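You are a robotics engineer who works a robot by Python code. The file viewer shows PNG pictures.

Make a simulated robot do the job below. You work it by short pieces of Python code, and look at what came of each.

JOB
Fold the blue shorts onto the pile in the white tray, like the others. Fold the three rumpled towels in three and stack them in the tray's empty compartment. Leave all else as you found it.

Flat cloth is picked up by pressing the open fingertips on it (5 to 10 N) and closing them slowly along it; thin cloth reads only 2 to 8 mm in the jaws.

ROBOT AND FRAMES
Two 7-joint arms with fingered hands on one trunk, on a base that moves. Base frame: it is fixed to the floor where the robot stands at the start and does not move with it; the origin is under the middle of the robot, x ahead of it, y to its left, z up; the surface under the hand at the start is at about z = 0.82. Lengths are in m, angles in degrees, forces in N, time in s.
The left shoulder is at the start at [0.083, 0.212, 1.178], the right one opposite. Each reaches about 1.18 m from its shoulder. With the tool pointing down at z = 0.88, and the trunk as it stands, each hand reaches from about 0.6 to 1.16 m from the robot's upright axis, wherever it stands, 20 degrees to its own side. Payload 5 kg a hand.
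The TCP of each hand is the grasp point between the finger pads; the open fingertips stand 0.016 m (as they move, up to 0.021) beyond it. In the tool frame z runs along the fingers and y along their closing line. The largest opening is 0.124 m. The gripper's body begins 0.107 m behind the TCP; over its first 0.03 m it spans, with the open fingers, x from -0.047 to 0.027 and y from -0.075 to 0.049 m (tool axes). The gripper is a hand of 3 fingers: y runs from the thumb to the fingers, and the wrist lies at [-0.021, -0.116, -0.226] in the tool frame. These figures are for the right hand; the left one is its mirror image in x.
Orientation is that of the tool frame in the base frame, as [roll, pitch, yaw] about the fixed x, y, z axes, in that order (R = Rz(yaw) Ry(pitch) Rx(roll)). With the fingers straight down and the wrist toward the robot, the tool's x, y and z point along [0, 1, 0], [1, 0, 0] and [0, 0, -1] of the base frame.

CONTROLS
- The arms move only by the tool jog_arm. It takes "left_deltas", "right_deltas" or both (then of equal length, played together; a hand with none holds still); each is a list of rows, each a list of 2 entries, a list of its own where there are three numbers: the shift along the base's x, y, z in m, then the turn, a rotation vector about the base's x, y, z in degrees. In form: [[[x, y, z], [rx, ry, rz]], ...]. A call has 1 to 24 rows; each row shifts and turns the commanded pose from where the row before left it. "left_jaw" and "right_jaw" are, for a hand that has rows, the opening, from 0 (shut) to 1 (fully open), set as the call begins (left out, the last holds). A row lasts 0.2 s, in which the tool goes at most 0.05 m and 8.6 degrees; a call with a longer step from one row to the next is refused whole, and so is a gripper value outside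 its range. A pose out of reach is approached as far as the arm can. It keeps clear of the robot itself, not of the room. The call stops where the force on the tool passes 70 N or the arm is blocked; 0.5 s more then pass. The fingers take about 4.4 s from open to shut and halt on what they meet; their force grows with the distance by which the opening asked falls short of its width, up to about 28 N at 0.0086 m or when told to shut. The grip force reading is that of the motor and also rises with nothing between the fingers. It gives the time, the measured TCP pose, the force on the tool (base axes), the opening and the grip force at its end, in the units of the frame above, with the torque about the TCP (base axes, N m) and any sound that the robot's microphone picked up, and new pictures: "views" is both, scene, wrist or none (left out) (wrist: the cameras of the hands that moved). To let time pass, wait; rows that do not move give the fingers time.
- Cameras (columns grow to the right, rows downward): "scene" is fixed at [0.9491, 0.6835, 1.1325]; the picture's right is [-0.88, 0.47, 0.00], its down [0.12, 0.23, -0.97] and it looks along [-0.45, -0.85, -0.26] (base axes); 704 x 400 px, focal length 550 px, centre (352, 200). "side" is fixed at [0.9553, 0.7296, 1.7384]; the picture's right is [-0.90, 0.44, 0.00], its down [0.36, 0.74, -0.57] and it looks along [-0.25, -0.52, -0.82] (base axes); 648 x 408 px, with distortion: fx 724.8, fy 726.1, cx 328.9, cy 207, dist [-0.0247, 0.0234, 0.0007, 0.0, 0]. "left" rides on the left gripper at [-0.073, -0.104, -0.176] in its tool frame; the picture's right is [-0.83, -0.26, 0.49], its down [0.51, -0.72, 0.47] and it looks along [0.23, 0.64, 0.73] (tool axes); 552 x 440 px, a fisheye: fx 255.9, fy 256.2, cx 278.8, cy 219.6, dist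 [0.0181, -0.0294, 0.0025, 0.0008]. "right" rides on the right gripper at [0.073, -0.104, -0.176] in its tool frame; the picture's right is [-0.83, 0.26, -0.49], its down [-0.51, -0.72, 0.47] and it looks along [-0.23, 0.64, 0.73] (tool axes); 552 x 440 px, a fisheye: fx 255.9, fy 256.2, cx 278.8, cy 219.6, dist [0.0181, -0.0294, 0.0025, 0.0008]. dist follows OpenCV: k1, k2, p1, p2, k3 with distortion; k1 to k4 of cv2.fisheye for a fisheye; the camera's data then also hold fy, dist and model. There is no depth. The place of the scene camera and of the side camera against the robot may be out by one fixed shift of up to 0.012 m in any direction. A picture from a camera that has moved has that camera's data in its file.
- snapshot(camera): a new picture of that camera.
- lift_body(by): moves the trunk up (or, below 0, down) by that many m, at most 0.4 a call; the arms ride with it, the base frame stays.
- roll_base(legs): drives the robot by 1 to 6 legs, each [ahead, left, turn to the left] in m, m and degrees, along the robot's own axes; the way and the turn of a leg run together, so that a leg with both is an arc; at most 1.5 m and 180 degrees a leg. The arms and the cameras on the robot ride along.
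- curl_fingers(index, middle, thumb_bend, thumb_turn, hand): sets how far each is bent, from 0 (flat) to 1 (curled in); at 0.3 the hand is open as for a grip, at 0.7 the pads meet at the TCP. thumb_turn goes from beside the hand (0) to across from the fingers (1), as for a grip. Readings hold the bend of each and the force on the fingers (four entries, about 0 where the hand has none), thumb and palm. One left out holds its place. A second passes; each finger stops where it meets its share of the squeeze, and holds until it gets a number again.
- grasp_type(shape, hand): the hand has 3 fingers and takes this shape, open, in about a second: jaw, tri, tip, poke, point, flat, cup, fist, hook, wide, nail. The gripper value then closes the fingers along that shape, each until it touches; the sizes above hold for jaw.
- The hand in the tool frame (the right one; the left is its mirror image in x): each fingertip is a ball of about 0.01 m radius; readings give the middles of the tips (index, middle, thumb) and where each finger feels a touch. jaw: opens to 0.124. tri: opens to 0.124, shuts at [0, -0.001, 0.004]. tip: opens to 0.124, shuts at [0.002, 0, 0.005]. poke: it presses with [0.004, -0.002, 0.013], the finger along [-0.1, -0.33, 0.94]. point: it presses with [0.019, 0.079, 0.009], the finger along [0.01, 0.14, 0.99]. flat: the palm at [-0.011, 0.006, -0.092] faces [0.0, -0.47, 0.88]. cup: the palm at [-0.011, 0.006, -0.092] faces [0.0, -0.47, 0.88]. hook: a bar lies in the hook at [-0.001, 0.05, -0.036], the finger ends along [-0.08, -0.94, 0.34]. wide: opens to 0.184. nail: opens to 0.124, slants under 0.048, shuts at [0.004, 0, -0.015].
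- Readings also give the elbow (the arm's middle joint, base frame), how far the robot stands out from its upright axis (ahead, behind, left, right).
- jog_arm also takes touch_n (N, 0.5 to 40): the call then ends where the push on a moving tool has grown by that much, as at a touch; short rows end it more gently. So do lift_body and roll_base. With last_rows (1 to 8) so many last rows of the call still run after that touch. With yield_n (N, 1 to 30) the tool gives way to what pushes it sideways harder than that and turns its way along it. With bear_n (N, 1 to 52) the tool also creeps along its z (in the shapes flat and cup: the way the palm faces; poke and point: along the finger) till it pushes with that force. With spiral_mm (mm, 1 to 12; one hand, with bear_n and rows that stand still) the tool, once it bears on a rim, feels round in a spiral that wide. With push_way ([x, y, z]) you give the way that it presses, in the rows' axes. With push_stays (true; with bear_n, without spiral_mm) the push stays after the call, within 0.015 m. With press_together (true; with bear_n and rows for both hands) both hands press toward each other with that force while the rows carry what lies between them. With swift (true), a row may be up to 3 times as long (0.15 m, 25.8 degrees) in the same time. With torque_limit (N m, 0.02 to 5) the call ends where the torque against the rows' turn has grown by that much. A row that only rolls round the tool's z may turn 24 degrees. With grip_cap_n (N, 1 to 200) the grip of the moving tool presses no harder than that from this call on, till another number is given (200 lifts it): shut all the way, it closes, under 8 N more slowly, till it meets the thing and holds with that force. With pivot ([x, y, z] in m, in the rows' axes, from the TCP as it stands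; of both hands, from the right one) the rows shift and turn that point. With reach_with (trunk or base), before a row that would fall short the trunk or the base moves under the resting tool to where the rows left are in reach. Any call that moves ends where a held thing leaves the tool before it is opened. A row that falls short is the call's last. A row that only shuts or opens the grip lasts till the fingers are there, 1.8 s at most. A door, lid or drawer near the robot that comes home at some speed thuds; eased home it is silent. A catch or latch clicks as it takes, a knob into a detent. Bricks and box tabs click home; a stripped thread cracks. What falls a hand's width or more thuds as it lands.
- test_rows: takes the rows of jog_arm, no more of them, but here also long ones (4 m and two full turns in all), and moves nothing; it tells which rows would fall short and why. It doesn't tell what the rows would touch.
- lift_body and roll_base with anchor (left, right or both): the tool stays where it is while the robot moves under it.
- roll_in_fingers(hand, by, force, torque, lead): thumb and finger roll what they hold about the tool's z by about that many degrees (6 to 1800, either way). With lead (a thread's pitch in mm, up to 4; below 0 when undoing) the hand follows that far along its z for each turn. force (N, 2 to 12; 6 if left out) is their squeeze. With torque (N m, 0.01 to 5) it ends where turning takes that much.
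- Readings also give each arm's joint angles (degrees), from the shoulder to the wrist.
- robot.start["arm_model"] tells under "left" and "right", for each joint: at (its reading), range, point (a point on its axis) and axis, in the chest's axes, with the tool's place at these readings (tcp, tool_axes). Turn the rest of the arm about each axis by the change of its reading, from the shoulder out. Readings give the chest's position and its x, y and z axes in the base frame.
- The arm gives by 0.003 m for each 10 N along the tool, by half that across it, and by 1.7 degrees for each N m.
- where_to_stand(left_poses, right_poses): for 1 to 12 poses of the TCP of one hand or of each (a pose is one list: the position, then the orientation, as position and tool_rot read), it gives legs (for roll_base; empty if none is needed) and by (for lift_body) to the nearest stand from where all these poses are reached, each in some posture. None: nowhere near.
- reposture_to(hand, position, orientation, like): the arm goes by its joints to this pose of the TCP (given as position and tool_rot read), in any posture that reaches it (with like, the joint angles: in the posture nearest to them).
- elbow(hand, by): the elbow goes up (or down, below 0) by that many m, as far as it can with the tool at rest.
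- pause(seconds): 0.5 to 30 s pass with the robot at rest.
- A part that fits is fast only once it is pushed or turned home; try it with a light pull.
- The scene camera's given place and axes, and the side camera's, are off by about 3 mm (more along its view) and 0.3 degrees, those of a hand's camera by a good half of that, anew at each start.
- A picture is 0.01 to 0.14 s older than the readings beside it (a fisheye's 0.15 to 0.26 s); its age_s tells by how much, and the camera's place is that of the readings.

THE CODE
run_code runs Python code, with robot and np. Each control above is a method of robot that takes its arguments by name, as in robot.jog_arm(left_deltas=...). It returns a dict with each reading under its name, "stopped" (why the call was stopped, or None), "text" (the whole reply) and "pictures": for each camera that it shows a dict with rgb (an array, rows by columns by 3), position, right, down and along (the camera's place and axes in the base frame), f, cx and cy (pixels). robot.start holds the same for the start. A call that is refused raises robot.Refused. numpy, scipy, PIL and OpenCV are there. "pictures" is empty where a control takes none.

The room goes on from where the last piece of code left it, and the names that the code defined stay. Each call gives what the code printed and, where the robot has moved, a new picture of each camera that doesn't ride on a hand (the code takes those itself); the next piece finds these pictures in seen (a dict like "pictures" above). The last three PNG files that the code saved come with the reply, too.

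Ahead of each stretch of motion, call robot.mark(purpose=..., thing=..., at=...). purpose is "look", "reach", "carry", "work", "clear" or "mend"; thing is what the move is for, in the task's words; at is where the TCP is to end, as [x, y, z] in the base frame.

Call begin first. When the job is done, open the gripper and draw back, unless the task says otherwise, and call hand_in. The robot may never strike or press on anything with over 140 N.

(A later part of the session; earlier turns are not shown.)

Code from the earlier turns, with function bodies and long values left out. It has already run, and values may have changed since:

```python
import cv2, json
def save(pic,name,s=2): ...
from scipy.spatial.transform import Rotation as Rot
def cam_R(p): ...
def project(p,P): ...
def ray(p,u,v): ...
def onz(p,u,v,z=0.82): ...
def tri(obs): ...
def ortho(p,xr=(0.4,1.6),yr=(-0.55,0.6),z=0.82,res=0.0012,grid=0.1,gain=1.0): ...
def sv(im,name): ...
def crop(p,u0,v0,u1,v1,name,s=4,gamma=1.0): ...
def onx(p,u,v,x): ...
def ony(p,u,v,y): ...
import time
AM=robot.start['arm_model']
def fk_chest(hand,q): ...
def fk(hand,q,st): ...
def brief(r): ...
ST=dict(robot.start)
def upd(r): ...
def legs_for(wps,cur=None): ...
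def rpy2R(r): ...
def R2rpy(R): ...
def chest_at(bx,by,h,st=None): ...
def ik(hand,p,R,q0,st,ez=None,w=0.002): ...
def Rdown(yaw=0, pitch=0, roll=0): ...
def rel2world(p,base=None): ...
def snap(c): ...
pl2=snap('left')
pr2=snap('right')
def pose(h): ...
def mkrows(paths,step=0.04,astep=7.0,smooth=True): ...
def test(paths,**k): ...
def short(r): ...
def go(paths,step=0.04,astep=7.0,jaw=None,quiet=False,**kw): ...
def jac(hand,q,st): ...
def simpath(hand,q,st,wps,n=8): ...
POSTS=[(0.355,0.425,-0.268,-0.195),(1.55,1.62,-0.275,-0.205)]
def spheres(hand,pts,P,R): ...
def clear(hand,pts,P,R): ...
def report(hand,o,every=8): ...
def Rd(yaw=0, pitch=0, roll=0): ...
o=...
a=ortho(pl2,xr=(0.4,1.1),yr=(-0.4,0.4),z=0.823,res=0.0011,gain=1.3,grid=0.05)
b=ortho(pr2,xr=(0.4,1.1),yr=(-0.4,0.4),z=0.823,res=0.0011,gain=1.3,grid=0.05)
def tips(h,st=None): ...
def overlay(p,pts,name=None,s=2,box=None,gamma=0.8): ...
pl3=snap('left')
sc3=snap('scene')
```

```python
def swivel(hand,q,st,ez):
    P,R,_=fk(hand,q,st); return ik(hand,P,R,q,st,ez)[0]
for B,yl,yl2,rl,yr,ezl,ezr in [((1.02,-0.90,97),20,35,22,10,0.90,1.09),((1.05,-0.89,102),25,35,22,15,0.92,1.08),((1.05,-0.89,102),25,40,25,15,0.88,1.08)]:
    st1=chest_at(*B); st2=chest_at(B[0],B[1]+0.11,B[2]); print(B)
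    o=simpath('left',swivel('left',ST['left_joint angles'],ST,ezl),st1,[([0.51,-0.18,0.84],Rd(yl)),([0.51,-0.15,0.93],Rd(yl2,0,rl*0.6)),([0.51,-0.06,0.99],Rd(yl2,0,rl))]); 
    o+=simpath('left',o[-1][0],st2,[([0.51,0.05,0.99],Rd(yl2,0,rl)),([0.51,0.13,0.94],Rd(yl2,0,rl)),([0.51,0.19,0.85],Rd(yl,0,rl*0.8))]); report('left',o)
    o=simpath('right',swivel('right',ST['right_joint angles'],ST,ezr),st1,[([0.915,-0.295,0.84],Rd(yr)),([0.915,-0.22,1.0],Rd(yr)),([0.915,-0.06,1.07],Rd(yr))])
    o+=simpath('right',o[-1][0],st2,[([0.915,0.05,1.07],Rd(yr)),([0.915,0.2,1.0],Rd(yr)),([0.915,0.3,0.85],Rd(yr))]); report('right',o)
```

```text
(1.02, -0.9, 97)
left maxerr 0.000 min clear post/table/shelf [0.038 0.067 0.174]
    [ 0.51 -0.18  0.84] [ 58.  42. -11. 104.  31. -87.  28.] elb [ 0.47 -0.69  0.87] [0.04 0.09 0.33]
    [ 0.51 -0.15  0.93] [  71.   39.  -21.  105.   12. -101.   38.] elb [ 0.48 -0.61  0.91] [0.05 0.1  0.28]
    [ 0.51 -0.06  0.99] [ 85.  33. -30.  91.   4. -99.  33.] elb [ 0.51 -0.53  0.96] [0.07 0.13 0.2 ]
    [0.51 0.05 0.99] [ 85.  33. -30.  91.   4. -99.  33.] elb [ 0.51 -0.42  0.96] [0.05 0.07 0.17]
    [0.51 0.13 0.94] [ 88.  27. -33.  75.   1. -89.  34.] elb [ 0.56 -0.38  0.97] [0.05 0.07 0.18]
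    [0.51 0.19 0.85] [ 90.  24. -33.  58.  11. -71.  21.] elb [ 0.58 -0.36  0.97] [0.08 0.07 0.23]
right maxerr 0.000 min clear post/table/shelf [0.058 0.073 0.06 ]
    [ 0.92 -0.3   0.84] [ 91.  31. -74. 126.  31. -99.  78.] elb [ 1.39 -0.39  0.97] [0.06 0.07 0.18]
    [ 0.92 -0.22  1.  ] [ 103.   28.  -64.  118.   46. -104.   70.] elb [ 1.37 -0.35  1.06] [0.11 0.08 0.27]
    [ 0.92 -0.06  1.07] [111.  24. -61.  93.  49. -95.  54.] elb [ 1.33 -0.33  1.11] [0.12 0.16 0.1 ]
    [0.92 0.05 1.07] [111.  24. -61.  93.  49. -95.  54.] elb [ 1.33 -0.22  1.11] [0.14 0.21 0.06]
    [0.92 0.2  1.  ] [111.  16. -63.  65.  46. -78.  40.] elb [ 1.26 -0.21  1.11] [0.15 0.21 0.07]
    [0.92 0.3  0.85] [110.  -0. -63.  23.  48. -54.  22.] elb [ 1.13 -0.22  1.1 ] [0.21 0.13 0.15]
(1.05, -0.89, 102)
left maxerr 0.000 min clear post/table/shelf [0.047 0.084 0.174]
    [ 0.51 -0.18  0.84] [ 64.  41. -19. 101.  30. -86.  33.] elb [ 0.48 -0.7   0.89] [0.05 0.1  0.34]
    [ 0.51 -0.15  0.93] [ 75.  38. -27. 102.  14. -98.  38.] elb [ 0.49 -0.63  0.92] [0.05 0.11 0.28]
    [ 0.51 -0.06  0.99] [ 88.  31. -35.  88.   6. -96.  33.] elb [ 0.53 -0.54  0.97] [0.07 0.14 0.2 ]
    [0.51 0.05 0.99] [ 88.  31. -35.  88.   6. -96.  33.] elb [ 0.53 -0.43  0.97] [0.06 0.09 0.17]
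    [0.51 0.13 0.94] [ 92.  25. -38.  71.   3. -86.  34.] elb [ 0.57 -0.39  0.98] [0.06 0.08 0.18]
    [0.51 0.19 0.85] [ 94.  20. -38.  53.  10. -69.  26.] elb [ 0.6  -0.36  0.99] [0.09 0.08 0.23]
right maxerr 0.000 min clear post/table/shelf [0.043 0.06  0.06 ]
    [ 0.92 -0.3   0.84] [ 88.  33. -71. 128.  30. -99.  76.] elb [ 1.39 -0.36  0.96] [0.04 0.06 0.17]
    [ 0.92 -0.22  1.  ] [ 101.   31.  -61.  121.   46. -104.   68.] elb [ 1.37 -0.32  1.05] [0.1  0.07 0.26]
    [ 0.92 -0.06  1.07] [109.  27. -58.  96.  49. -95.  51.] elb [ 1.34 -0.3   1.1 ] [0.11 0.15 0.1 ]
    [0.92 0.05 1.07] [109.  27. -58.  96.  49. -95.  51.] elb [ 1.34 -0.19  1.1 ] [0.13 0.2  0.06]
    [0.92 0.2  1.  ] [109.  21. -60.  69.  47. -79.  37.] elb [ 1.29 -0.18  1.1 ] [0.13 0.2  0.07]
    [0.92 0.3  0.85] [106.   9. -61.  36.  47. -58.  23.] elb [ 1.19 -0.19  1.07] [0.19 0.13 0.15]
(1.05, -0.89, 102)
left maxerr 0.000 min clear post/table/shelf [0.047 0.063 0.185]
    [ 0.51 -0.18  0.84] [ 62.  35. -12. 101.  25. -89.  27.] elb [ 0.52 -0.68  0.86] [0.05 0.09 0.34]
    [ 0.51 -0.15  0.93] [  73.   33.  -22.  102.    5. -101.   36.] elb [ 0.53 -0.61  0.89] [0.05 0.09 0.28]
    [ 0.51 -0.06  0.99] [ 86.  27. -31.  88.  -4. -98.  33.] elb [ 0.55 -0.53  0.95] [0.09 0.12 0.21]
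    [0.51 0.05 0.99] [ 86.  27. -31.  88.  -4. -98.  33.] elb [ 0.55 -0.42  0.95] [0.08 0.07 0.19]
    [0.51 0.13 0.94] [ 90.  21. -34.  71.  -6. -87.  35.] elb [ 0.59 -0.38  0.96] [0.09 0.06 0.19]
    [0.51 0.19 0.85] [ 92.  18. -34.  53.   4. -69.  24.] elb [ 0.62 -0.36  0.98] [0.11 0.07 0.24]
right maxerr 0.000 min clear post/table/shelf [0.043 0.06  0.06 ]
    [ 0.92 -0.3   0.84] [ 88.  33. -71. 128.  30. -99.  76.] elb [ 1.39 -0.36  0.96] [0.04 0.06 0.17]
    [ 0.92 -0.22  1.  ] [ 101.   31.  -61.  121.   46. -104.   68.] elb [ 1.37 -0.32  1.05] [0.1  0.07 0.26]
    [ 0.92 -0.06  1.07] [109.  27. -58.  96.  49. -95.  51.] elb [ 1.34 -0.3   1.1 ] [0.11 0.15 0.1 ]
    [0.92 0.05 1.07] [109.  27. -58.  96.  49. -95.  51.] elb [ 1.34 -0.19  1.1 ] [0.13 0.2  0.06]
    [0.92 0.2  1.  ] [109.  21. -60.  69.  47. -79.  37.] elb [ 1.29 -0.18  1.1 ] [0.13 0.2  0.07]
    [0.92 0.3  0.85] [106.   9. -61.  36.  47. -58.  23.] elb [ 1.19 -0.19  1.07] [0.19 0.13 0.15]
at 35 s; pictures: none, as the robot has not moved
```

```python
robot.mark(purpose='reach',thing='blue shorts',at=[0.518,-0.165,0.87])
r=upd(robot.roll_base(legs=legs_for([(1.025,-0.895,97)]))); short(r)
r=upd(robot.elbow(hand='left',by=-0.10)); r=upd(robot.elbow(hand='right',by=0.06)); short(r)
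def check(paths,n=8):
    for h,w in paths.items():
        p,R=pose(h); ww=[]
        for a,b in w:
            p=np.array(a,float) if a is not None else p; R=b if b is not None else R; ww.append((p,R))
        report(h,simpath(h,ST[h+'_joint angles'],ST,ww,n),n)
P={'left':[([0.56,-0.2,0.95],Rd(16)),([0.518,-0.165,0.87],Rd(20))],'right':[([1.0,-0.24,0.96],Rd(0)),([0.917,-0.283,0.87],Rd(10))]}
check(P); print(test(P))
```

```text
t=37.5 stop=None
 L p[0.6495, -0.2777, 0.99] rot[179.9, -0.1, -172.7] F[-0.1, -0.1, -0.1] w0.1239 g0.0 ff[0.1, 0.0, 0.1, 0.0, 0.0, 0.0] elb[0.39, -0.69, 1.0] q[73, 58, -26, 127, 53, -95, 44]
 R p[1.3069, -0.0504, 1.0022] rot[179.9, 0.1, 139.1] F[-0.1, -0.2, -0.1] w0.1239 g0.1 ff[0.0, 0.1, 0.1, 0.0, 0.0, 0.0] elb[1.52, -0.44, 1.02] q[90, 46, -40, 102, 32, -113, 71]
 base [1.0283, -0.8942, 97.3] chest [1.0202, -0.8288, 1.1888]
t=40.1 stop=None
 L p[0.649, -0.2773, 0.9896] rot[179.8, -0.1, -172.8] F[-0.1, -0.1, 0.0] w0.1239 g0.1 ff[0.0, 0.1, 0.0, 0.0, 0.0, 0.0] elb[0.46, -0.65, 0.9] q[65, 43, -10, 127, 43, -108, 33]
 R p[1.3066, -0.0498, 1.0025] rot[179.9, 0.2, 139.1] F[-0.2, 0.3, 0.1] w0.1239 g0.1 ff[0.1, 0.0, 0.0, 0.1, 0.1, 0.0] elb[1.55, -0.44, 1.07] q[99, 52, -53, 102, 40, -108, 78]
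 base [1.0284, -0.8942, 97.3] chest [1.02, -0.8285, 1.1884]
left maxerr 0.000 min clear post/table/shelf [0.043 0.112 0.288]
    [ 0.56 -0.2   0.95] [ 66.  43. -11. 112.  37. -99.  30.] elb [ 0.46 -0.65  0.91] [0.08 0.16 0.29]
    [ 0.52 -0.17  0.87] [ 62.  42. -12. 104.  32. -89.  29.] elb [ 0.47 -0.67  0.89] [0.04 0.11 0.29]
right maxerr 0.000 min clear post/table/shelf [0.05  0.072 0.165]
    [ 1.   -0.24  0.96] [  96.   36.  -61.  127.   42. -109.   77.] elb [ 1.43 -0.38  1.02] [0.05 0.12 0.16]
    [ 0.92 -0.28  0.87] [  91.   29.  -70.  126.   33. -102.   76.] elb [ 1.38 -0.38  0.97] [0.08 0.07 0.32]
['every row is in reach']
at 40 s; pictures: scene, side
```

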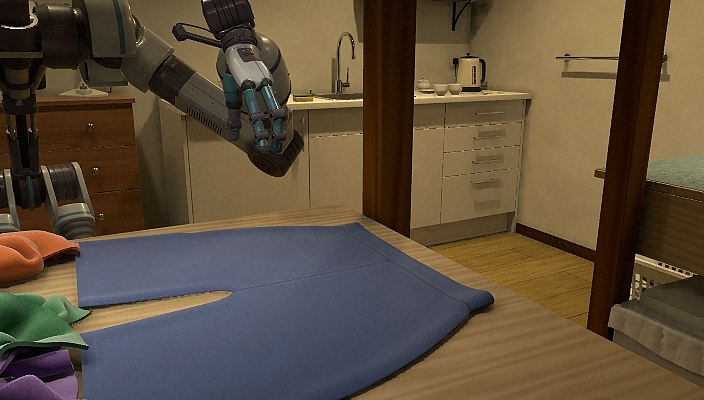

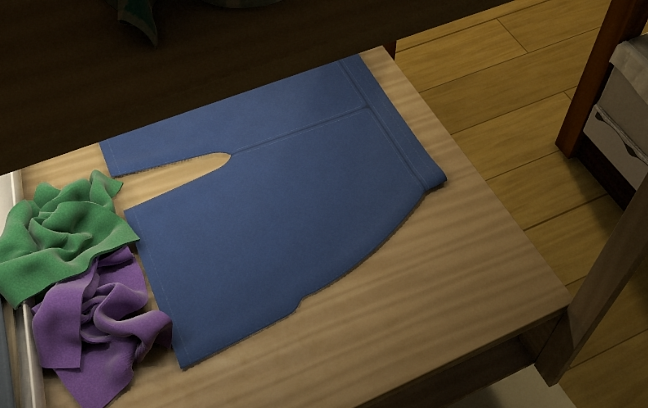

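```python
P={'left':[([0.56,-0.2,0.95],Rd(16)),([0.518,-0.165,0.865],Rd(20))],'right':[([1.0,-0.24,0.97],Rd(0)),([0.917,-0.283,0.865],Rd(10))]}
r=go(P,step=0.035,jaw={'left':0.35,'right':0.35})
time.sleep(0.5)
print(r['left_fingertips'],r['right_fingertips'])
pl4=snap('left'); pr4=snap('right')
def drop(h,z=0.823): 
    t=tips(h).copy(); t[:,2]=z; return t
a=overlay(pl4,list(tips('left'))+list(drop('left')),s=2,box=(150,100,500,440),gamma=0.7)
b=overlay(pr4,list(tips('right'))+list(drop('right')),s=2,box=(50,100,400,440),gamma=0.7)
sv(np.hstack([a,b]),'a.png')
print(drop('left'),drop('right'))
a=ortho(pl4,xr=(0.42,0.7),yr=(-0.3,0.05),z=0.823,res=0.0006,gain=1.5,grid=0.05)
b=ortho(pr4,xr=(0.75,1.03),yr=(-0.4,-0.05),z=0.823,res=0.0006,gain=1.3,grid=0.05)
sv(np.hstack([a,b]),'b.png')
```

```text
t=44.2 stop=None
 L p[0.5182, -0.1654, 0.8644] rot[-179.8, -0.2, -160.2] F[0.1, -0.1, 0.3] w0.0441 g0.0 ff[0.0, 0.0, 0.0, 0.0, 0.0, 0.0] elb[0.44, -0.67, 0.91] q[64, 47, -18, 104, 35, -86, 33]
 R p[0.916, -0.2827, 0.8649] rot[-179.9, 0.1, -170.1] F[-0.3, 0.3, 0.1] w0.0441 g0.1 ff[0.0, 0.0, 0.1, 0.0, 0.0, 0.1] elb[1.39, -0.37, 1.0] q[96, 31, -76, 126, 35, -99, 80]
 base [1.0284, -0.8942, 97.3] chest [1.0201, -0.8288, 1.1889]
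  + left joints allow a turn about the tool's z of: [200.0, -50.0]
  + right joints allow a turn about the tool's z of: [80.0, -250.0]
[[-0.0086, 0.0309, 0.0051], [0.0143, 0.0321, 0.0062], [0.0005, -0.0331, 0.0032]] [[0.0081, 0.0309, 0.0039], [-0.0146, 0.0306, 0.0055], [-0.0002, -0.0335, 0.0034]]
[[ 0.5158 -0.1334  0.823 ]
 [ 0.4939 -0.1401  0.823 ]
 [ 0.5289 -0.1967  0.823 ]] [[ 0.9027 -0.2537  0.823 ]
 [ 0.9251 -0.2501  0.823 ]
 [ 0.922  -0.3157  0.823 ]]
at 44 s; pictures: scene, side, a.png, b.png
```

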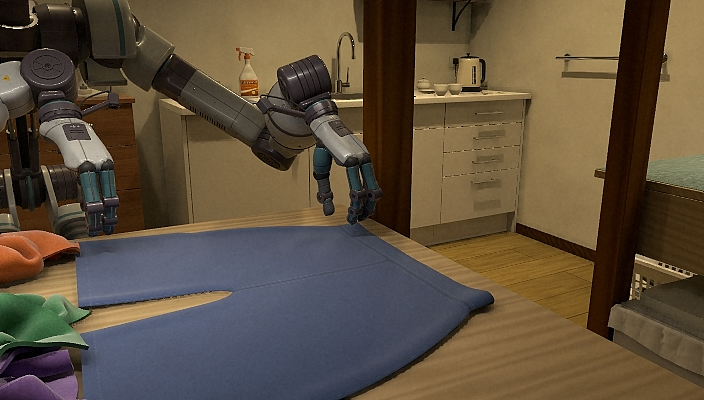

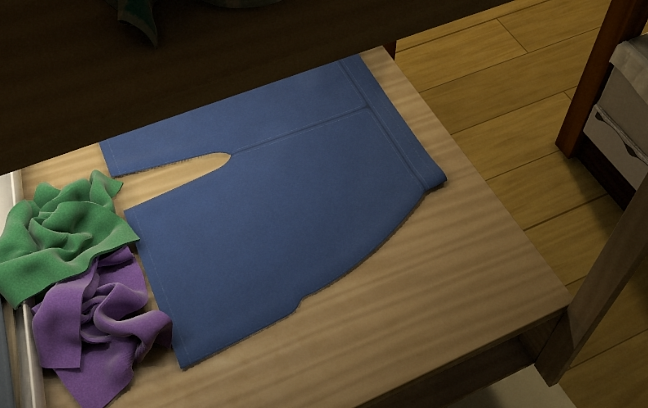

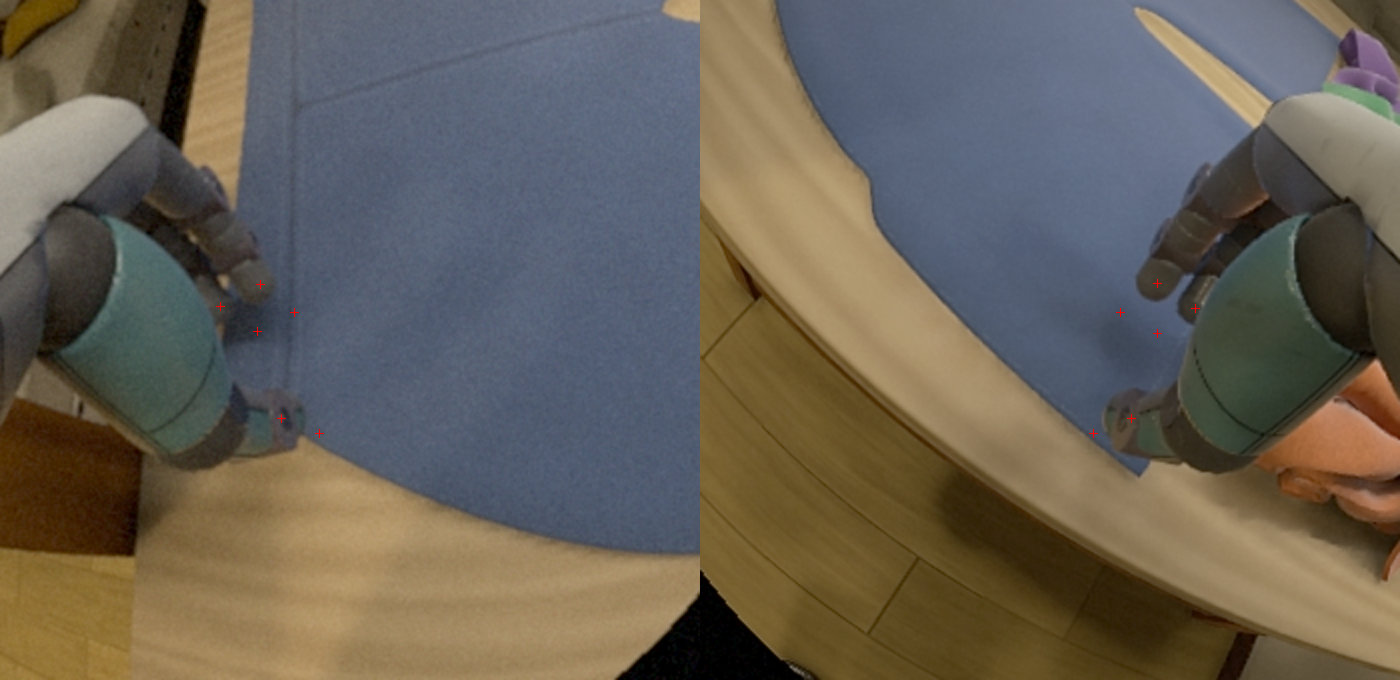

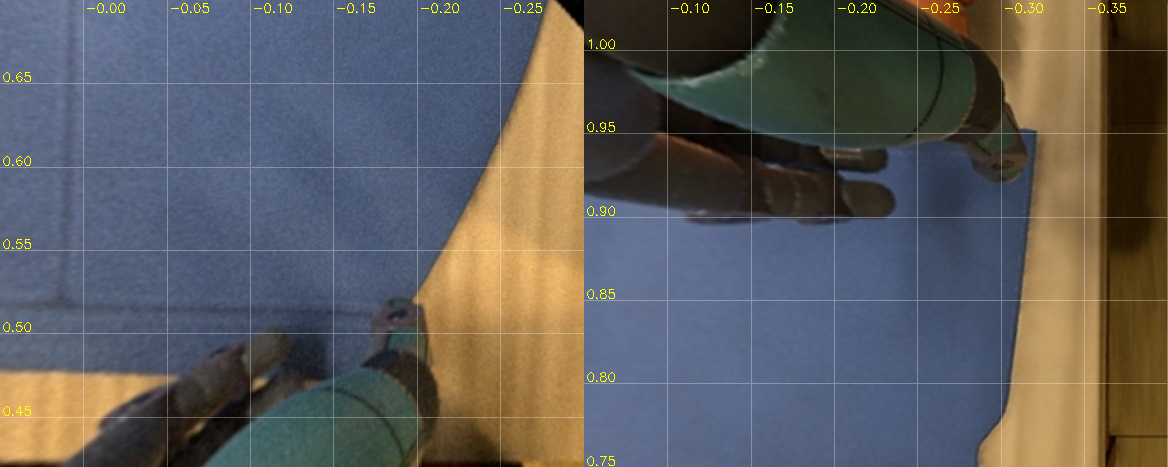

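```python
def Rh(yaw=0,pitch=0,roll=0):
    # pitch/roll in the hand's own yawed frame
    return Rdown(yaw,pitch,roll)
Z=[[0,0,0],[0,0,0]]
def hold(hands,n,jaw=None,**kw):
    a={h+'_deltas':[Z]*n for h in hands}
    if jaw is not None: a.update({h+'_jaw':float(jaw) for h in hands})
    return upd(robot.jog_arm(**a,**kw))
robot.mark(purpose='reach',thing='blue shorts',at=[0.518,-0.165,0.838])
r=go({'left':[([0.518,-0.165,0.843],Rh(20,2))],'right':[([0.917,-0.281,0.843],Rh(10,1.5))]},step=0.012,quiet=True)
r=hold(['left','right'],5,bear_n=7); short(r)
r=hold(['left','right'],10,jaw=0,bear_n=7); short(r)
def views(name='a.png',hands=('left','right'),s=2,gamma=0.7):
    ims=[]; out={}
    for h in hands:
        p=snap(h); out[h]=p
        ims.append(overlay(p,[],s=s,box=(150,100,500,440) if h=='left' else (50,100,400,440),gamma=gamma))
    sv(np.hstack(ims),name); return out
V=views()
```

```text
t=47.2 stop=None
 L p[0.5184, -0.1657, 0.8404] rot[178.0, 0.1, -159.8] F[0.1, 0.3, 6.5] w0.0448 g0.1 ff[0.0, 0.0, 0.0, 0.0, 0.0, 0.1] elb[0.45, -0.69, 0.9] q[60, 46, -18, 104, 33, -82, 34]
 R p[0.9176, -0.2817, 0.8342] rot[178.6, -0.4, -170.0] F[-0.3, -0.5, 7.5] w0.0445 g0.1 ff[0.0, 0.1, 0.0, 0.1, 0.0, 0.0] elb[1.4, -0.38, 0.98] q[93, 31, -78, 125, 30, -96, 81]
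 base [1.0284, -0.8943, 97.3] chest [1.0206, -0.8301, 1.189]
  + left_mean force: [-0.08, 0.13, 4.57]
  + right_mean force: [0.01, 0.09, 2.5]
  + left joints allow a turn about the tool's z of: [200.0, -60.0]
  + right joints allow a turn about the tool's z of: [80.0, -250.0]
t=51.6 stop=None
 L p[0.5186, -0.1649, 0.8405] rot[177.9, 0.2, -159.7] F[0.2, -1.0, 6.8] w0.0000 g27.7 ff[0.0, 0.0, 0.0, 0.1, 0.0, 0.1] elb[0.45, -0.69, 0.9] q[60, 46, -18, 104, 33, -82, 34]
 R p[0.9174, -0.2812, 0.8341] rot[178.2, -0.5, -170.0] F[-1.5, 2.0, 6.2] w0.0000 g28.4 ff[0.1, 0.0, 0.1, 0.0, 0.0, 0.1] elb[1.4, -0.38, 0.98] q[93, 32, -78, 125, 30, -96, 81]
 base [1.0285, -0.8942, 97.3] chest [1.0206, -0.8299, 1.1889]
  + left_mean force: [1.36, -0.41, 6.8]
  + right_mean force: [-2.5, 1.15, 6.71]
  + left joints allow a turn about the tool's z of: [200.0, -60.0]
  + right joints allow a turn about the tool's z of: [80.0, -250.0]
at 52 s; pictures: scene, side, a.png
```

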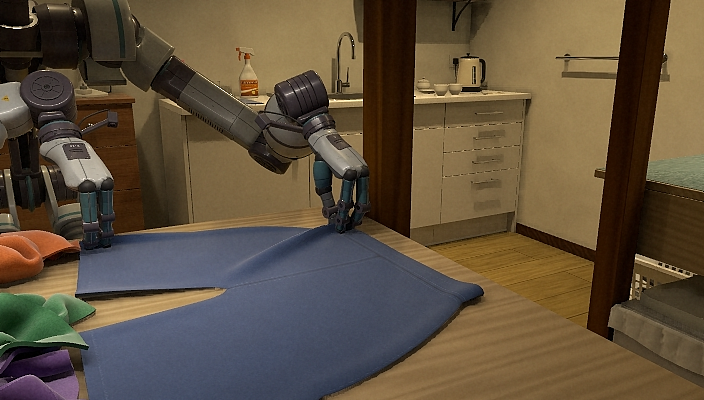

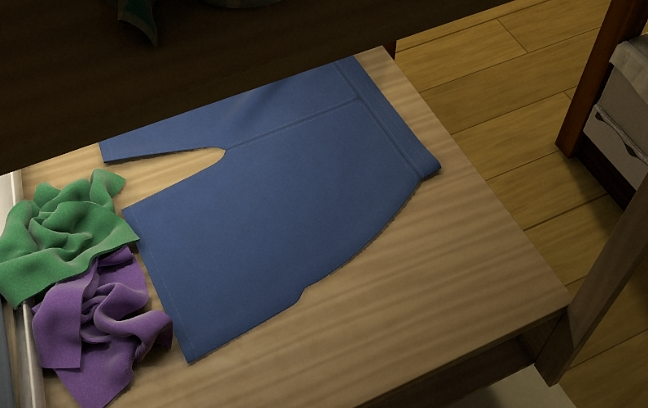

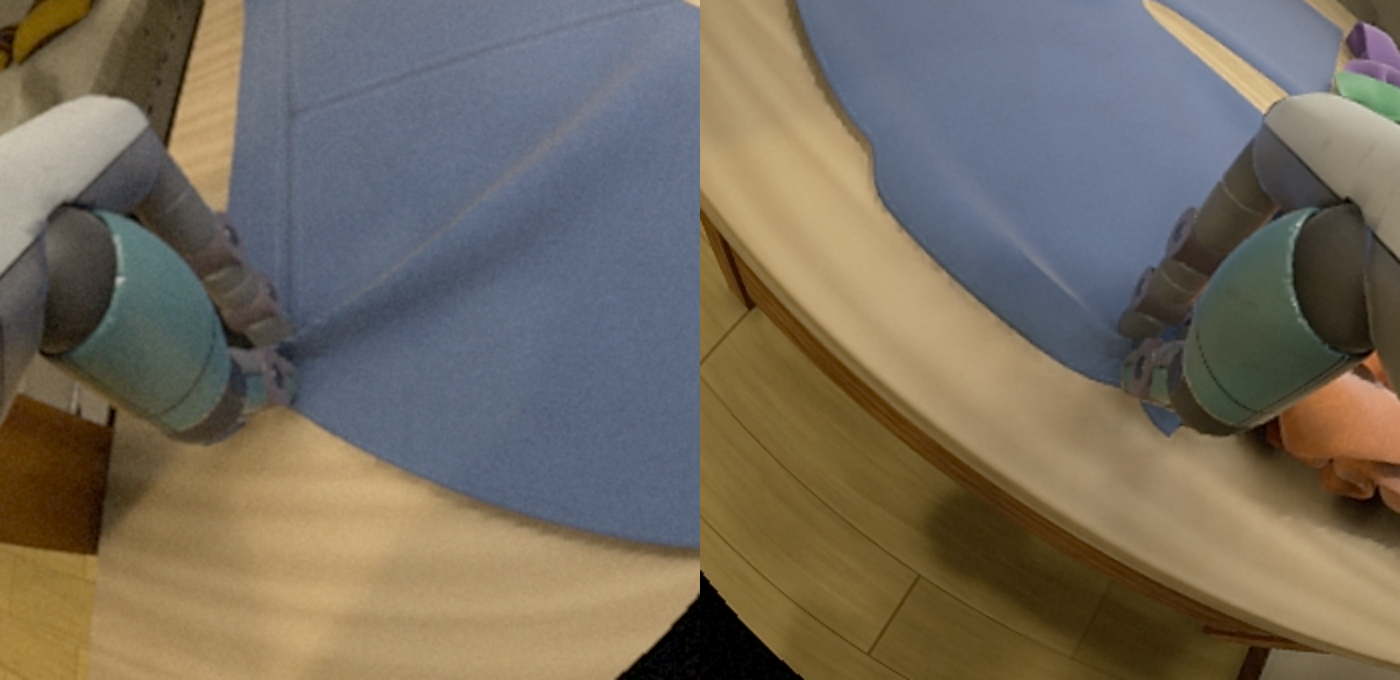

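```python
robot.mark(purpose='work',thing='blue shorts',at=[0.52,-0.15,0.90])
r=go({'left':[([0.52,-0.16,0.87],Rd(24,0,5)),([0.52,-0.148,0.90],Rd(28,0,10))],'right':[([0.917,-0.275,0.88],Rd(10)),([0.917,-0.255,0.93],Rd(10))]},step=0.02)
time.sleep(0.4)
V=views()
```

```text
t=53.3 stop=None
 L p[0.5199, -0.148, 0.8957] rot[175.5, -8.7, -151.7] F[1.1, 0.2, -0.4] w0.0000 g27.8 ff[0.0, 0.0, 0.1, 0.0, 0.0, 0.0] elb[0.46, -0.64, 0.92] q[70, 44, -24, 104, 22, -94, 38]
 R p[0.9172, -0.2551, 0.9265] rot[-179.6, 0.3, -170.0] F[-1.0, 0.4, -0.7] w0.0000 g27.9 ff[0.0, 0.0, 0.0, 0.0, 0.0, 0.1] elb[1.38, -0.36, 1.03] q[100, 30, -71, 123, 42, -101, 77]
 base [1.0284, -0.8942, 97.3] chest [1.0201, -0.8285, 1.1888]
  + left joints allow a turn about the tool's z of: [220.0, -40.0]
  + right joints allow a turn about the tool's z of: [90.0, -250.0]
at 54 s; pictures: scene, side, a.png
```

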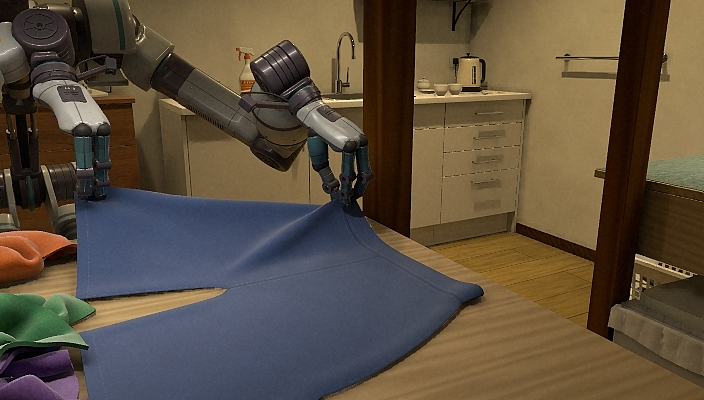

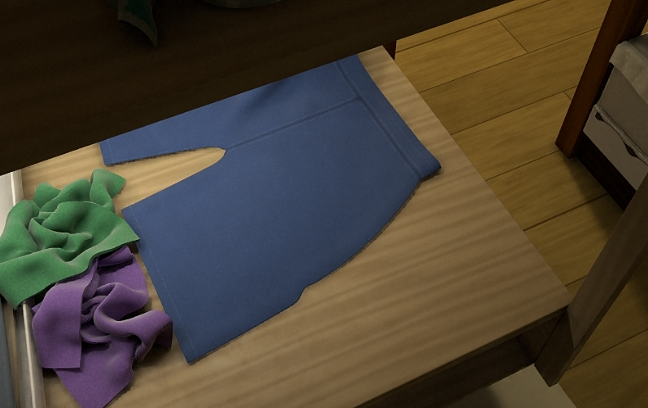

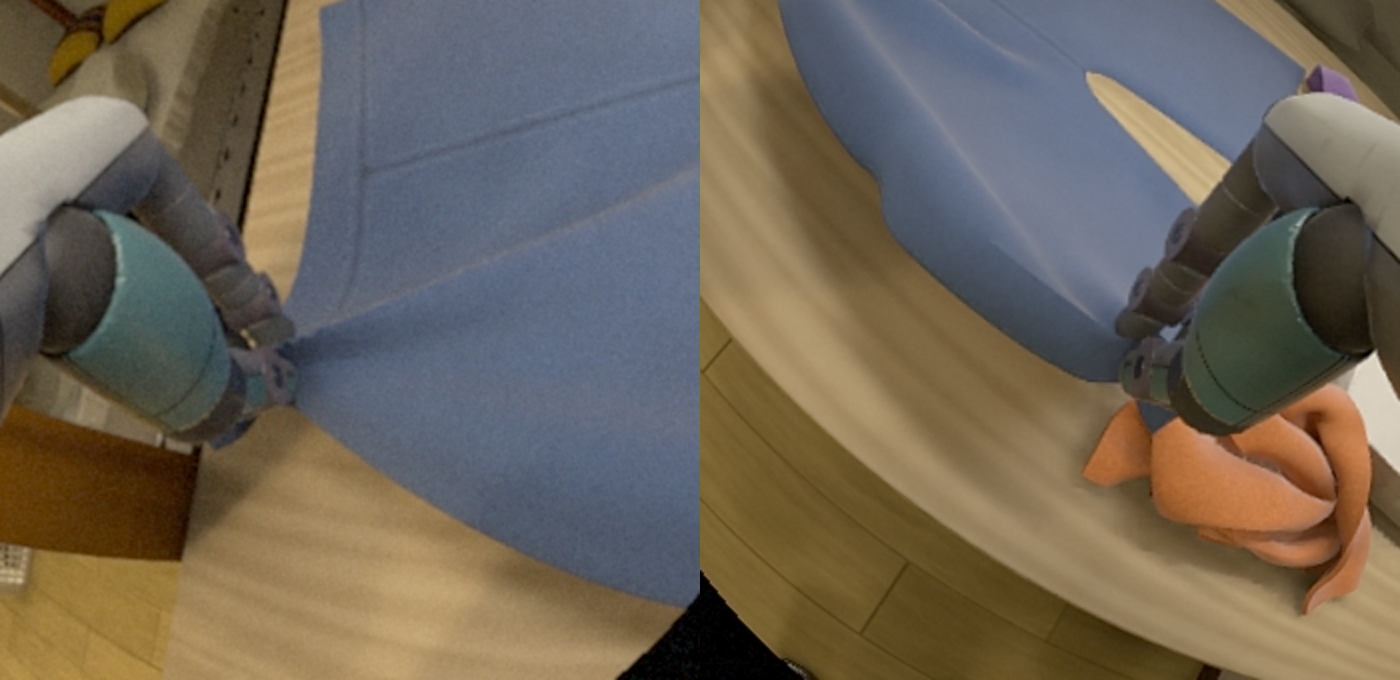

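```python
SH=np.array([0.001,0.012,0.0])
def fixed(c):
    p=dict(snap(c)); p['position']=np.array(p['position'])+SH; return p
sd=fixed('side')
sv(ortho(sd,xr=(0.42,1.1),yr=(-0.15,0.42),z=0.823,res=0.0008,gain=1.3,grid=0.05),'a.png')
B=ST['robot x, y, heading']
for dy,pe,pl_ in [(0.2,-25,-30),(0.24,-30,-40)]:
    st2=chest_at(B[0],B[1]+dy,B[2]); print(dy)
    o=simpath('left',ST['left_joint angles'],ST,[([0.52,-0.135,0.93],Rd(28,0,16)),([0.52,-0.11,0.955],Rd(28,0,20))]); 
    o+=simpath('left',o[-1][0],st2,[([0.52,-0.11+dy,0.955],Rd(28,0,20)),([0.52,0.13,0.90],Rd(15,pl_*0.7,20)),([0.52,0.155,0.85],Rd(10,pl_,18))]); report('left',o)
    o=simpath('right',ST['right_joint angles'],ST,[([0.917,-0.2,1.0],Rd(10)),([0.917,-0.11,1.04],Rd(10))])
    o+=simpath('right',o[-1][0],st2,[([0.917,-0.11+dy,1.04],Rd(10)),([0.917,0.2,0.95],Rd(5,pe*0.7)),([0.92,0.27,0.85],Rd(0,pe))]); report('right',o)
```

```text
0.2
left maxerr 0.000 min clear post/table/shelf [0.011 0.053 0.2  ]
    [ 0.52 -0.14  0.93] [ 74.  43. -28. 104.  17. -97.  36.] elb [ 0.46 -0.61  0.94] [0.07 0.13 0.27]
    [ 0.52 -0.11  0.96] [ 79.  41. -31. 101.  14. -98.  34.] elb [ 0.47 -0.58  0.95] [0.07 0.14 0.25]
    [0.52 0.09 0.96] [ 79.  41. -31. 101.  14. -98.  34.] elb [ 0.47 -0.38  0.95] [0.01 0.05 0.2 ]
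    [0.52 0.13 0.9 ] [  90.   33.  -38.   77.   21. -103.   17.] elb [ 0.52 -0.31  0.98] [0.01 0.05 0.2 ]
    [0.52 0.15 0.85] [  94.   27.  -40.   59.   24. -100.   10.] elb [ 0.56 -0.27  1.  ] [0.03 0.09 0.23]
right maxerr 0.000 min clear post/table/shelf [0.104 0.137 0.089]
    [ 0.92 -0.2   1.  ] [ 106.   29.  -66.  116.   47. -101.   71.] elb [ 1.37 -0.34  1.08] [0.1  0.14 0.25]
    [ 0.92 -0.11  1.04] [110.  27. -65. 103.  49. -96.  61.] elb [ 1.36 -0.33  1.11] [0.11 0.18 0.16]
    [0.92 0.09 1.04] [110.  27. -65. 103.  49. -96.  61.] elb [ 1.36 -0.13  1.11] [0.13 0.21 0.09]
    [0.92 0.2  0.95] [109.  17. -65.  70.  57. -91.  48.] elb [ 1.28 -0.12  1.1 ] [0.13 0.19 0.1 ]
    [0.92 0.27 0.85] [109.   5. -67.  37.  58. -84.  36.] elb [ 1.18 -0.12  1.09] [0.21 0.14 0.17]
0.24
left maxerr 0.000 min clear post/table/shelf [-0.003  0.051  0.199]
    [ 0.52 -0.14  0.93] [ 74.  43. -28. 104.  17. -97.  36.] elb [ 0.46 -0.61  0.94] [0.07 0.13 0.27]
    [ 0.52 -0.11  0.96] [ 79.  41. -31. 101.  14. -98.  34.] elb [ 0.47 -0.58  0.95] [0.07 0.14 0.25]
    [0.52 0.13 0.96] [ 79.  41. -31. 101.  14. -98.  34.] elb [ 0.47 -0.34  0.95] [0.01 0.05 0.2 ]
    [0.52 0.13 0.9 ] [  89.   34.  -38.   79.   23. -111.   17.] elb [ 0.52 -0.27  0.98] [-0.    0.05  0.2 ]
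    [0.52 0.15 0.85] [  94.   27.  -41.   58.   25. -109.    9.] elb [ 0.56 -0.22  1.  ] [0.02 0.08 0.22]
right maxerr 0.000 min clear post/table/shelf [0.104 0.135 0.089]
    [ 0.92 -0.2   1.  ] [ 106.   29.  -66.  116.   47. -101.   71.] elb [ 1.37 -0.34  1.08] [0.1  0.14 0.25]
    [ 0.92 -0.11  1.04] [110.  27. -65. 103.  49. -96.  61.] elb [ 1.36 -0.33  1.11] [0.11 0.18 0.16]
    [0.92 0.13 1.04] [110.  27. -65. 103.  49. -96.  61.] elb [ 1.36 -0.09  1.11] [0.14 0.21 0.09]
    [0.92 0.2  0.95] [108.  19. -65.  75.  60. -95.  52.] elb [ 1.29 -0.08  1.09] [0.15 0.19 0.1 ]
    [0.92 0.27 0.85] [108.   8. -67.  45.  61. -89.  40.] elb [ 1.2  -0.08  1.08] [0.21 0.13 0.17]
at 54 s; pictures: a.png
```

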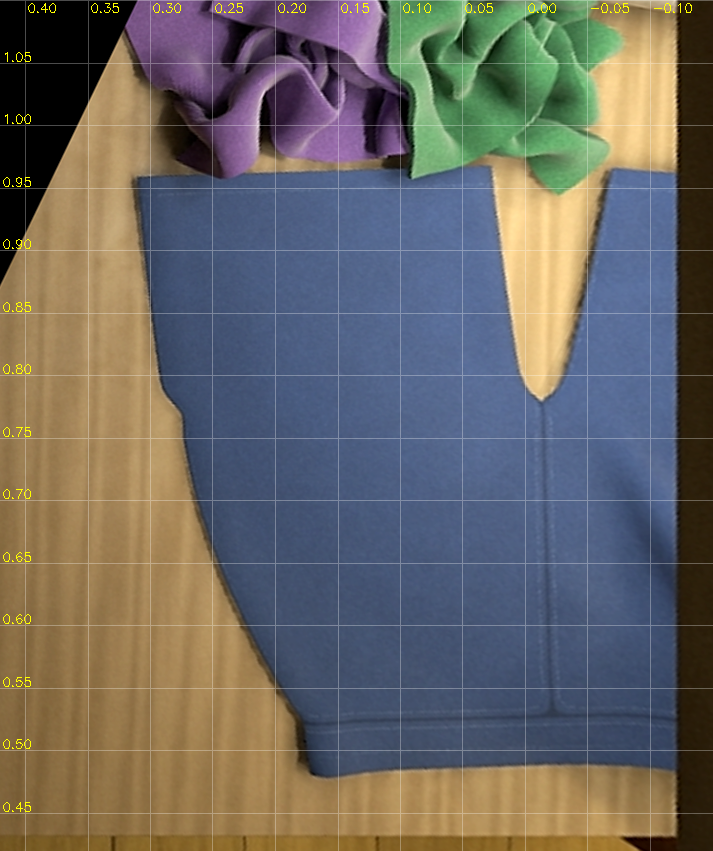

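```python
dy=0.15
st2=chest_at(B[0]+0.01,B[1]+dy,B[2])
LA=[([0.52,-0.13,0.925],Rd(30,0,18)),([0.518,-0.10,0.945],Rd(32,0,25))]; RA=[([0.915,-0.19,1.005],Rd(10)),([0.91,-0.10,1.045],Rd(10))]
LB=[([0.525,0.09,0.905],Rd(20,-18,24)),([0.522,0.115,0.855],Rd(8,-32,18))]; RB=[([0.917,0.17,0.97],Rd(5,-18)),([0.917,0.24,0.857],Rd(0,-32))]
o=simpath('left',ST['left_joint angles'],ST,LA); o+=simpath('left',o[-1][0],st2,LB); report('left',o)
o=simpath('right',ST['right_joint angles'],ST,RA); o+=simpath('right',o[-1][0],st2,RB); report('right',o)
robot.mark(purpose='work',thing='blue shorts',at=[0.528,0.05,0.945])
r=go({'left':LA,'right':RA},step=0.022)
st2=chest_at(B[0]+0.01,B[1]+dy,B[2])
P_,R_,pts=fk('left',ST['left_joint angles'],st2); c=clear('left',pts,P_,R_); print(c)
if c[0]>0.025:
    r=upd(robot.roll_base(legs=legs_for([(B[0]+0.01,B[1]+dy,B[2])]))); short(r)
time.sleep(0.5)
V=views()
```

```text
left maxerr 0.000 min clear post/table/shelf [0.043 0.062 0.223]
    [ 0.52 -0.13  0.93] [ 75.  42. -29. 104.  14. -98.  38.] elb [ 0.47 -0.61  0.93] [0.07 0.12 0.28]
    [ 0.52 -0.1   0.95] [ 80.  40. -34. 100.   7. -98.  36.] elb [ 0.48 -0.57  0.95] [0.08 0.13 0.26]
    [0.53 0.09 0.91] [  89.   32.  -39.   78.   14. -102.   21.] elb [ 0.54 -0.35  0.98] [0.04 0.06 0.22]
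    [0.52 0.11 0.86] [  96.   25.  -39.   53.   24. -100.    6.] elb [ 0.59 -0.3   1.02] [0.06 0.08 0.23]
right maxerr 0.251 min clear post/table/shelf [0.104 0.14  0.09 ]
    [ 0.92 -0.19  1.01] [ 107.   28.  -66.  115.   48. -100.   70.] elb [ 1.37 -0.34  1.08] [0.1  0.14 0.24]
    [ 0.91 -0.1   1.04] [111.  26. -65. 100.  49. -95.  61.] elb [ 1.35 -0.33  1.11] [0.11 0.18 0.15]
    [0.92 0.17 0.97] [112.  14. -65.  63.  58. -91.  45.] elb [ 1.26 -0.16  1.11] [0.12 0.21 0.09]
    [0.72 0.2  1.  ] [126. -23. -63.   2.  64. -70.  -1.] elb [ 0.97 -0.24  1.23] [0.22 0.15 0.1 ]
t=56.2 stop=None
 L p[0.5177, -0.1001, 0.9454] rot[166.0, -21.0, -145.3] F[1.6, 0.5, -0.3] w0.0000 g28.3 ff[0.0, 0.0, 0.0, 0.0, 0.0, 0.0] elb[0.48, -0.57, 0.94] q[79, 40, -34, 100, 6, -98, 36]
 R p[0.9105, -0.0997, 1.0447] rot[179.7, 0.0, -170.0] F[-0.9, 0.0, -0.6] w0.0000 g28.2 ff[0.1, 0.1, 0.0, 0.0, 0.0, 0.0] elb[1.35, -0.33, 1.11] q[110, 26, -65, 101, 49, -95, 60]
 base [1.0284, -0.8943, 97.3] chest [1.02, -0.8288, 1.1891]
  + left joints allow a turn about the tool's z of: [220.0, -170.0]
  + right joints allow a turn about the tool's z of: [130.0, -210.0]
(np.float64(0.04477030393867111), np.float64(0.06092740441172338), np.float64(0.22372520180944627))
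t=58.4 stop=None
 L p[0.5273, 0.0527, 0.9463] rot[165.9, -21.0, -145.3] F[0.9, 0.0, 0.5] w0.0000 g28.0 ff[0.0, 0.0, 0.1, 0.1, 0.0, 0.0] elb[0.49, -0.42, 0.95] q[79, 40, -34, 100, 6, -98, 36]
 R p[0.9201, 0.0527, 1.045] rot[179.6, -0.1, -170.0] F[-0.9, 0.0, -0.7] w0.0000 g28.1 ff[0.0, 0.0, 0.0, 0.0, 0.1, 0.0] elb[1.36, -0.17, 1.11] q[110, 26, -65, 101, 49, -95, 60]
 base [1.0342, -0.7424, 97.0] chest [1.0295, -0.6767, 1.1894]
at 59 s; pictures: scene, side, a.png
```

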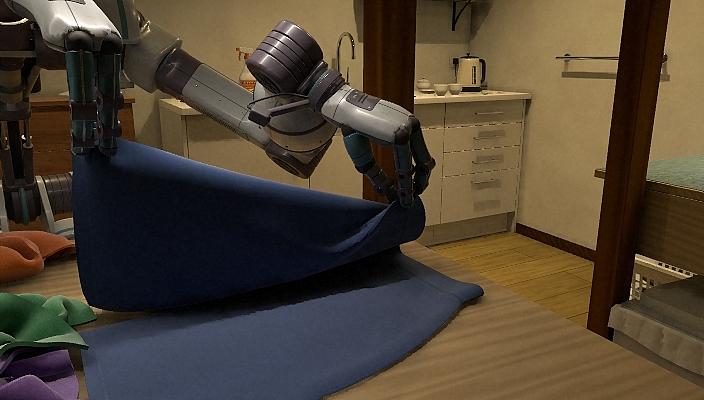

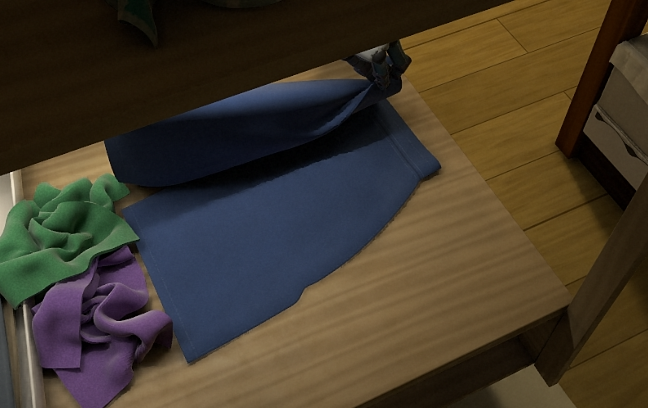

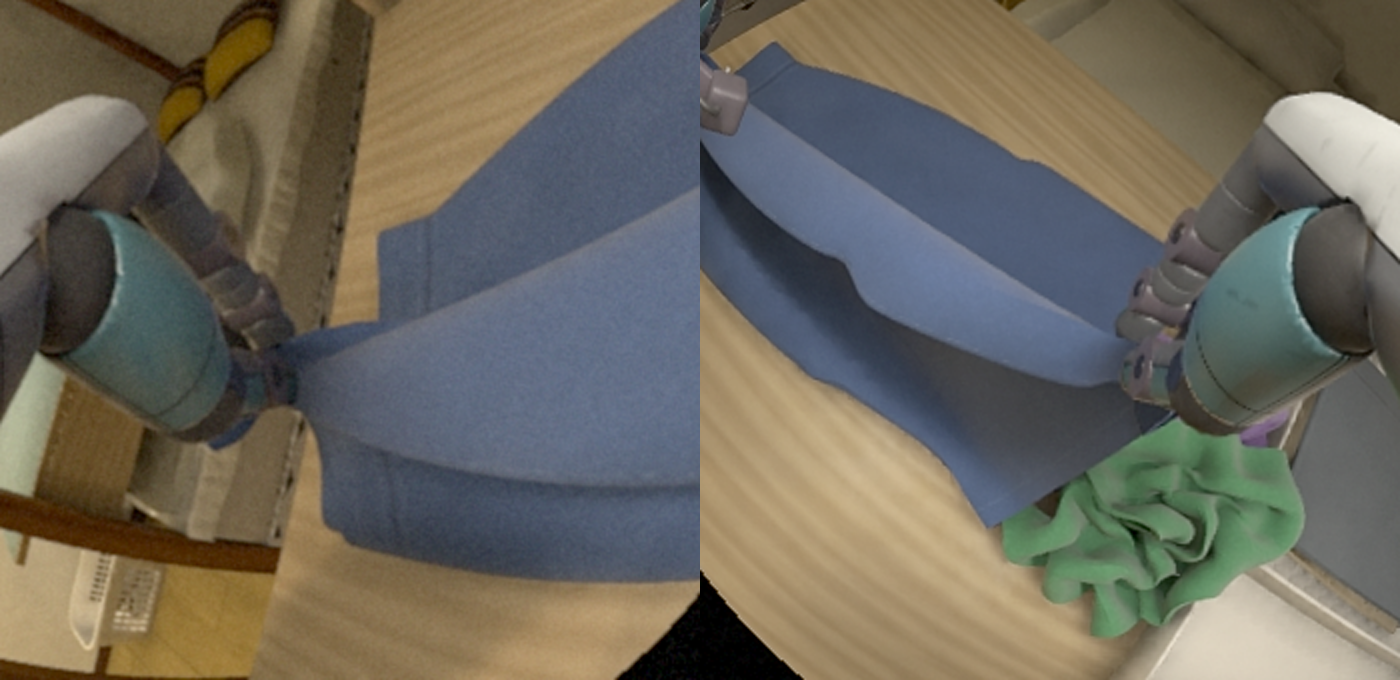

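```python
LB=[([0.522,0.085,0.915],Rd(20,-18,22)),([0.518,0.105,0.868],Rd(8,-35,16))]; RB=[([0.917,0.165,0.98],Rd(5,-15)),([0.915,0.228,0.872],Rd(0,-27))]
P={'left':LB,'right':RB}; check(P); t=test(P); print(t)
if t==['every row is in reach']:
    robot.mark(purpose='work',thing='blue shorts',at=[0.518,0.105,0.868])
    r=go(P,step=0.02,astep=4)
    time.sleep(0.5); V=views()
    sv(ortho(fixed('side'),xr=(0.42,1.1),yr=(-0.15,0.42),z=0.823,res=0.0009,gain=1.3,grid=0.05),'b.png')
```

```text
left maxerr 0.000 min clear post/table/shelf [0.041 0.06  0.215]
    [0.52 0.08 0.92] [  89.   33.  -37.   79.   16. -103.   21.] elb [ 0.53 -0.36  0.98] [0.04 0.06 0.21]
    [0.52 0.1  0.87] [  97.   25.  -38.   52.   25. -103.    4.] elb [ 0.58 -0.3   1.03] [0.06 0.08 0.22]
right maxerr 0.000 min clear post/table/shelf [0.121 0.158 0.09 ]
    [0.92 0.16 0.98] [111.  16. -65.  68.  56. -91.  48.] elb [ 1.28 -0.16  1.11] [0.12 0.21 0.09]
    [0.92 0.23 0.87] [113.  -1. -66.  26.  59. -84.  32.] elb [ 1.14 -0.17  1.12] [0.21 0.16 0.14]
['every row is in reach']
t=62.7 stop=None
 L p[0.5181, 0.1054, 0.867] rot[-147.3, -20.5, -173.1] F[1.1, 0.2, 0.6] w0.0000 g27.8 ff[0.0, 0.0, 0.0, 0.1, 0.0, 0.1] elb[0.59, -0.3, 1.02] q[97, 25, -37, 52, 24, -103, 4]
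 R p[0.9151, 0.2289, 0.8716] rot[-153.0, 0.2, 179.9] F[-1.1, -0.3, -0.2] w0.0000 g28.4 ff[0.0, 0.0, 0.0, 0.1, 0.1, 0.0] elb[1.14, -0.17, 1.12] q[112, -1, -64, 26, 57, -84, 31]
 base [1.0342, -0.7422, 97.0] chest [1.03, -0.6758, 1.1889]
  + left joints allow a turn about the tool's z of: [40.0, -80.0]
  + right joints allow a turn about the tool's z of: [10.0, -30.0]
at 63 s; pictures: scene, side, a.png, b.png
```

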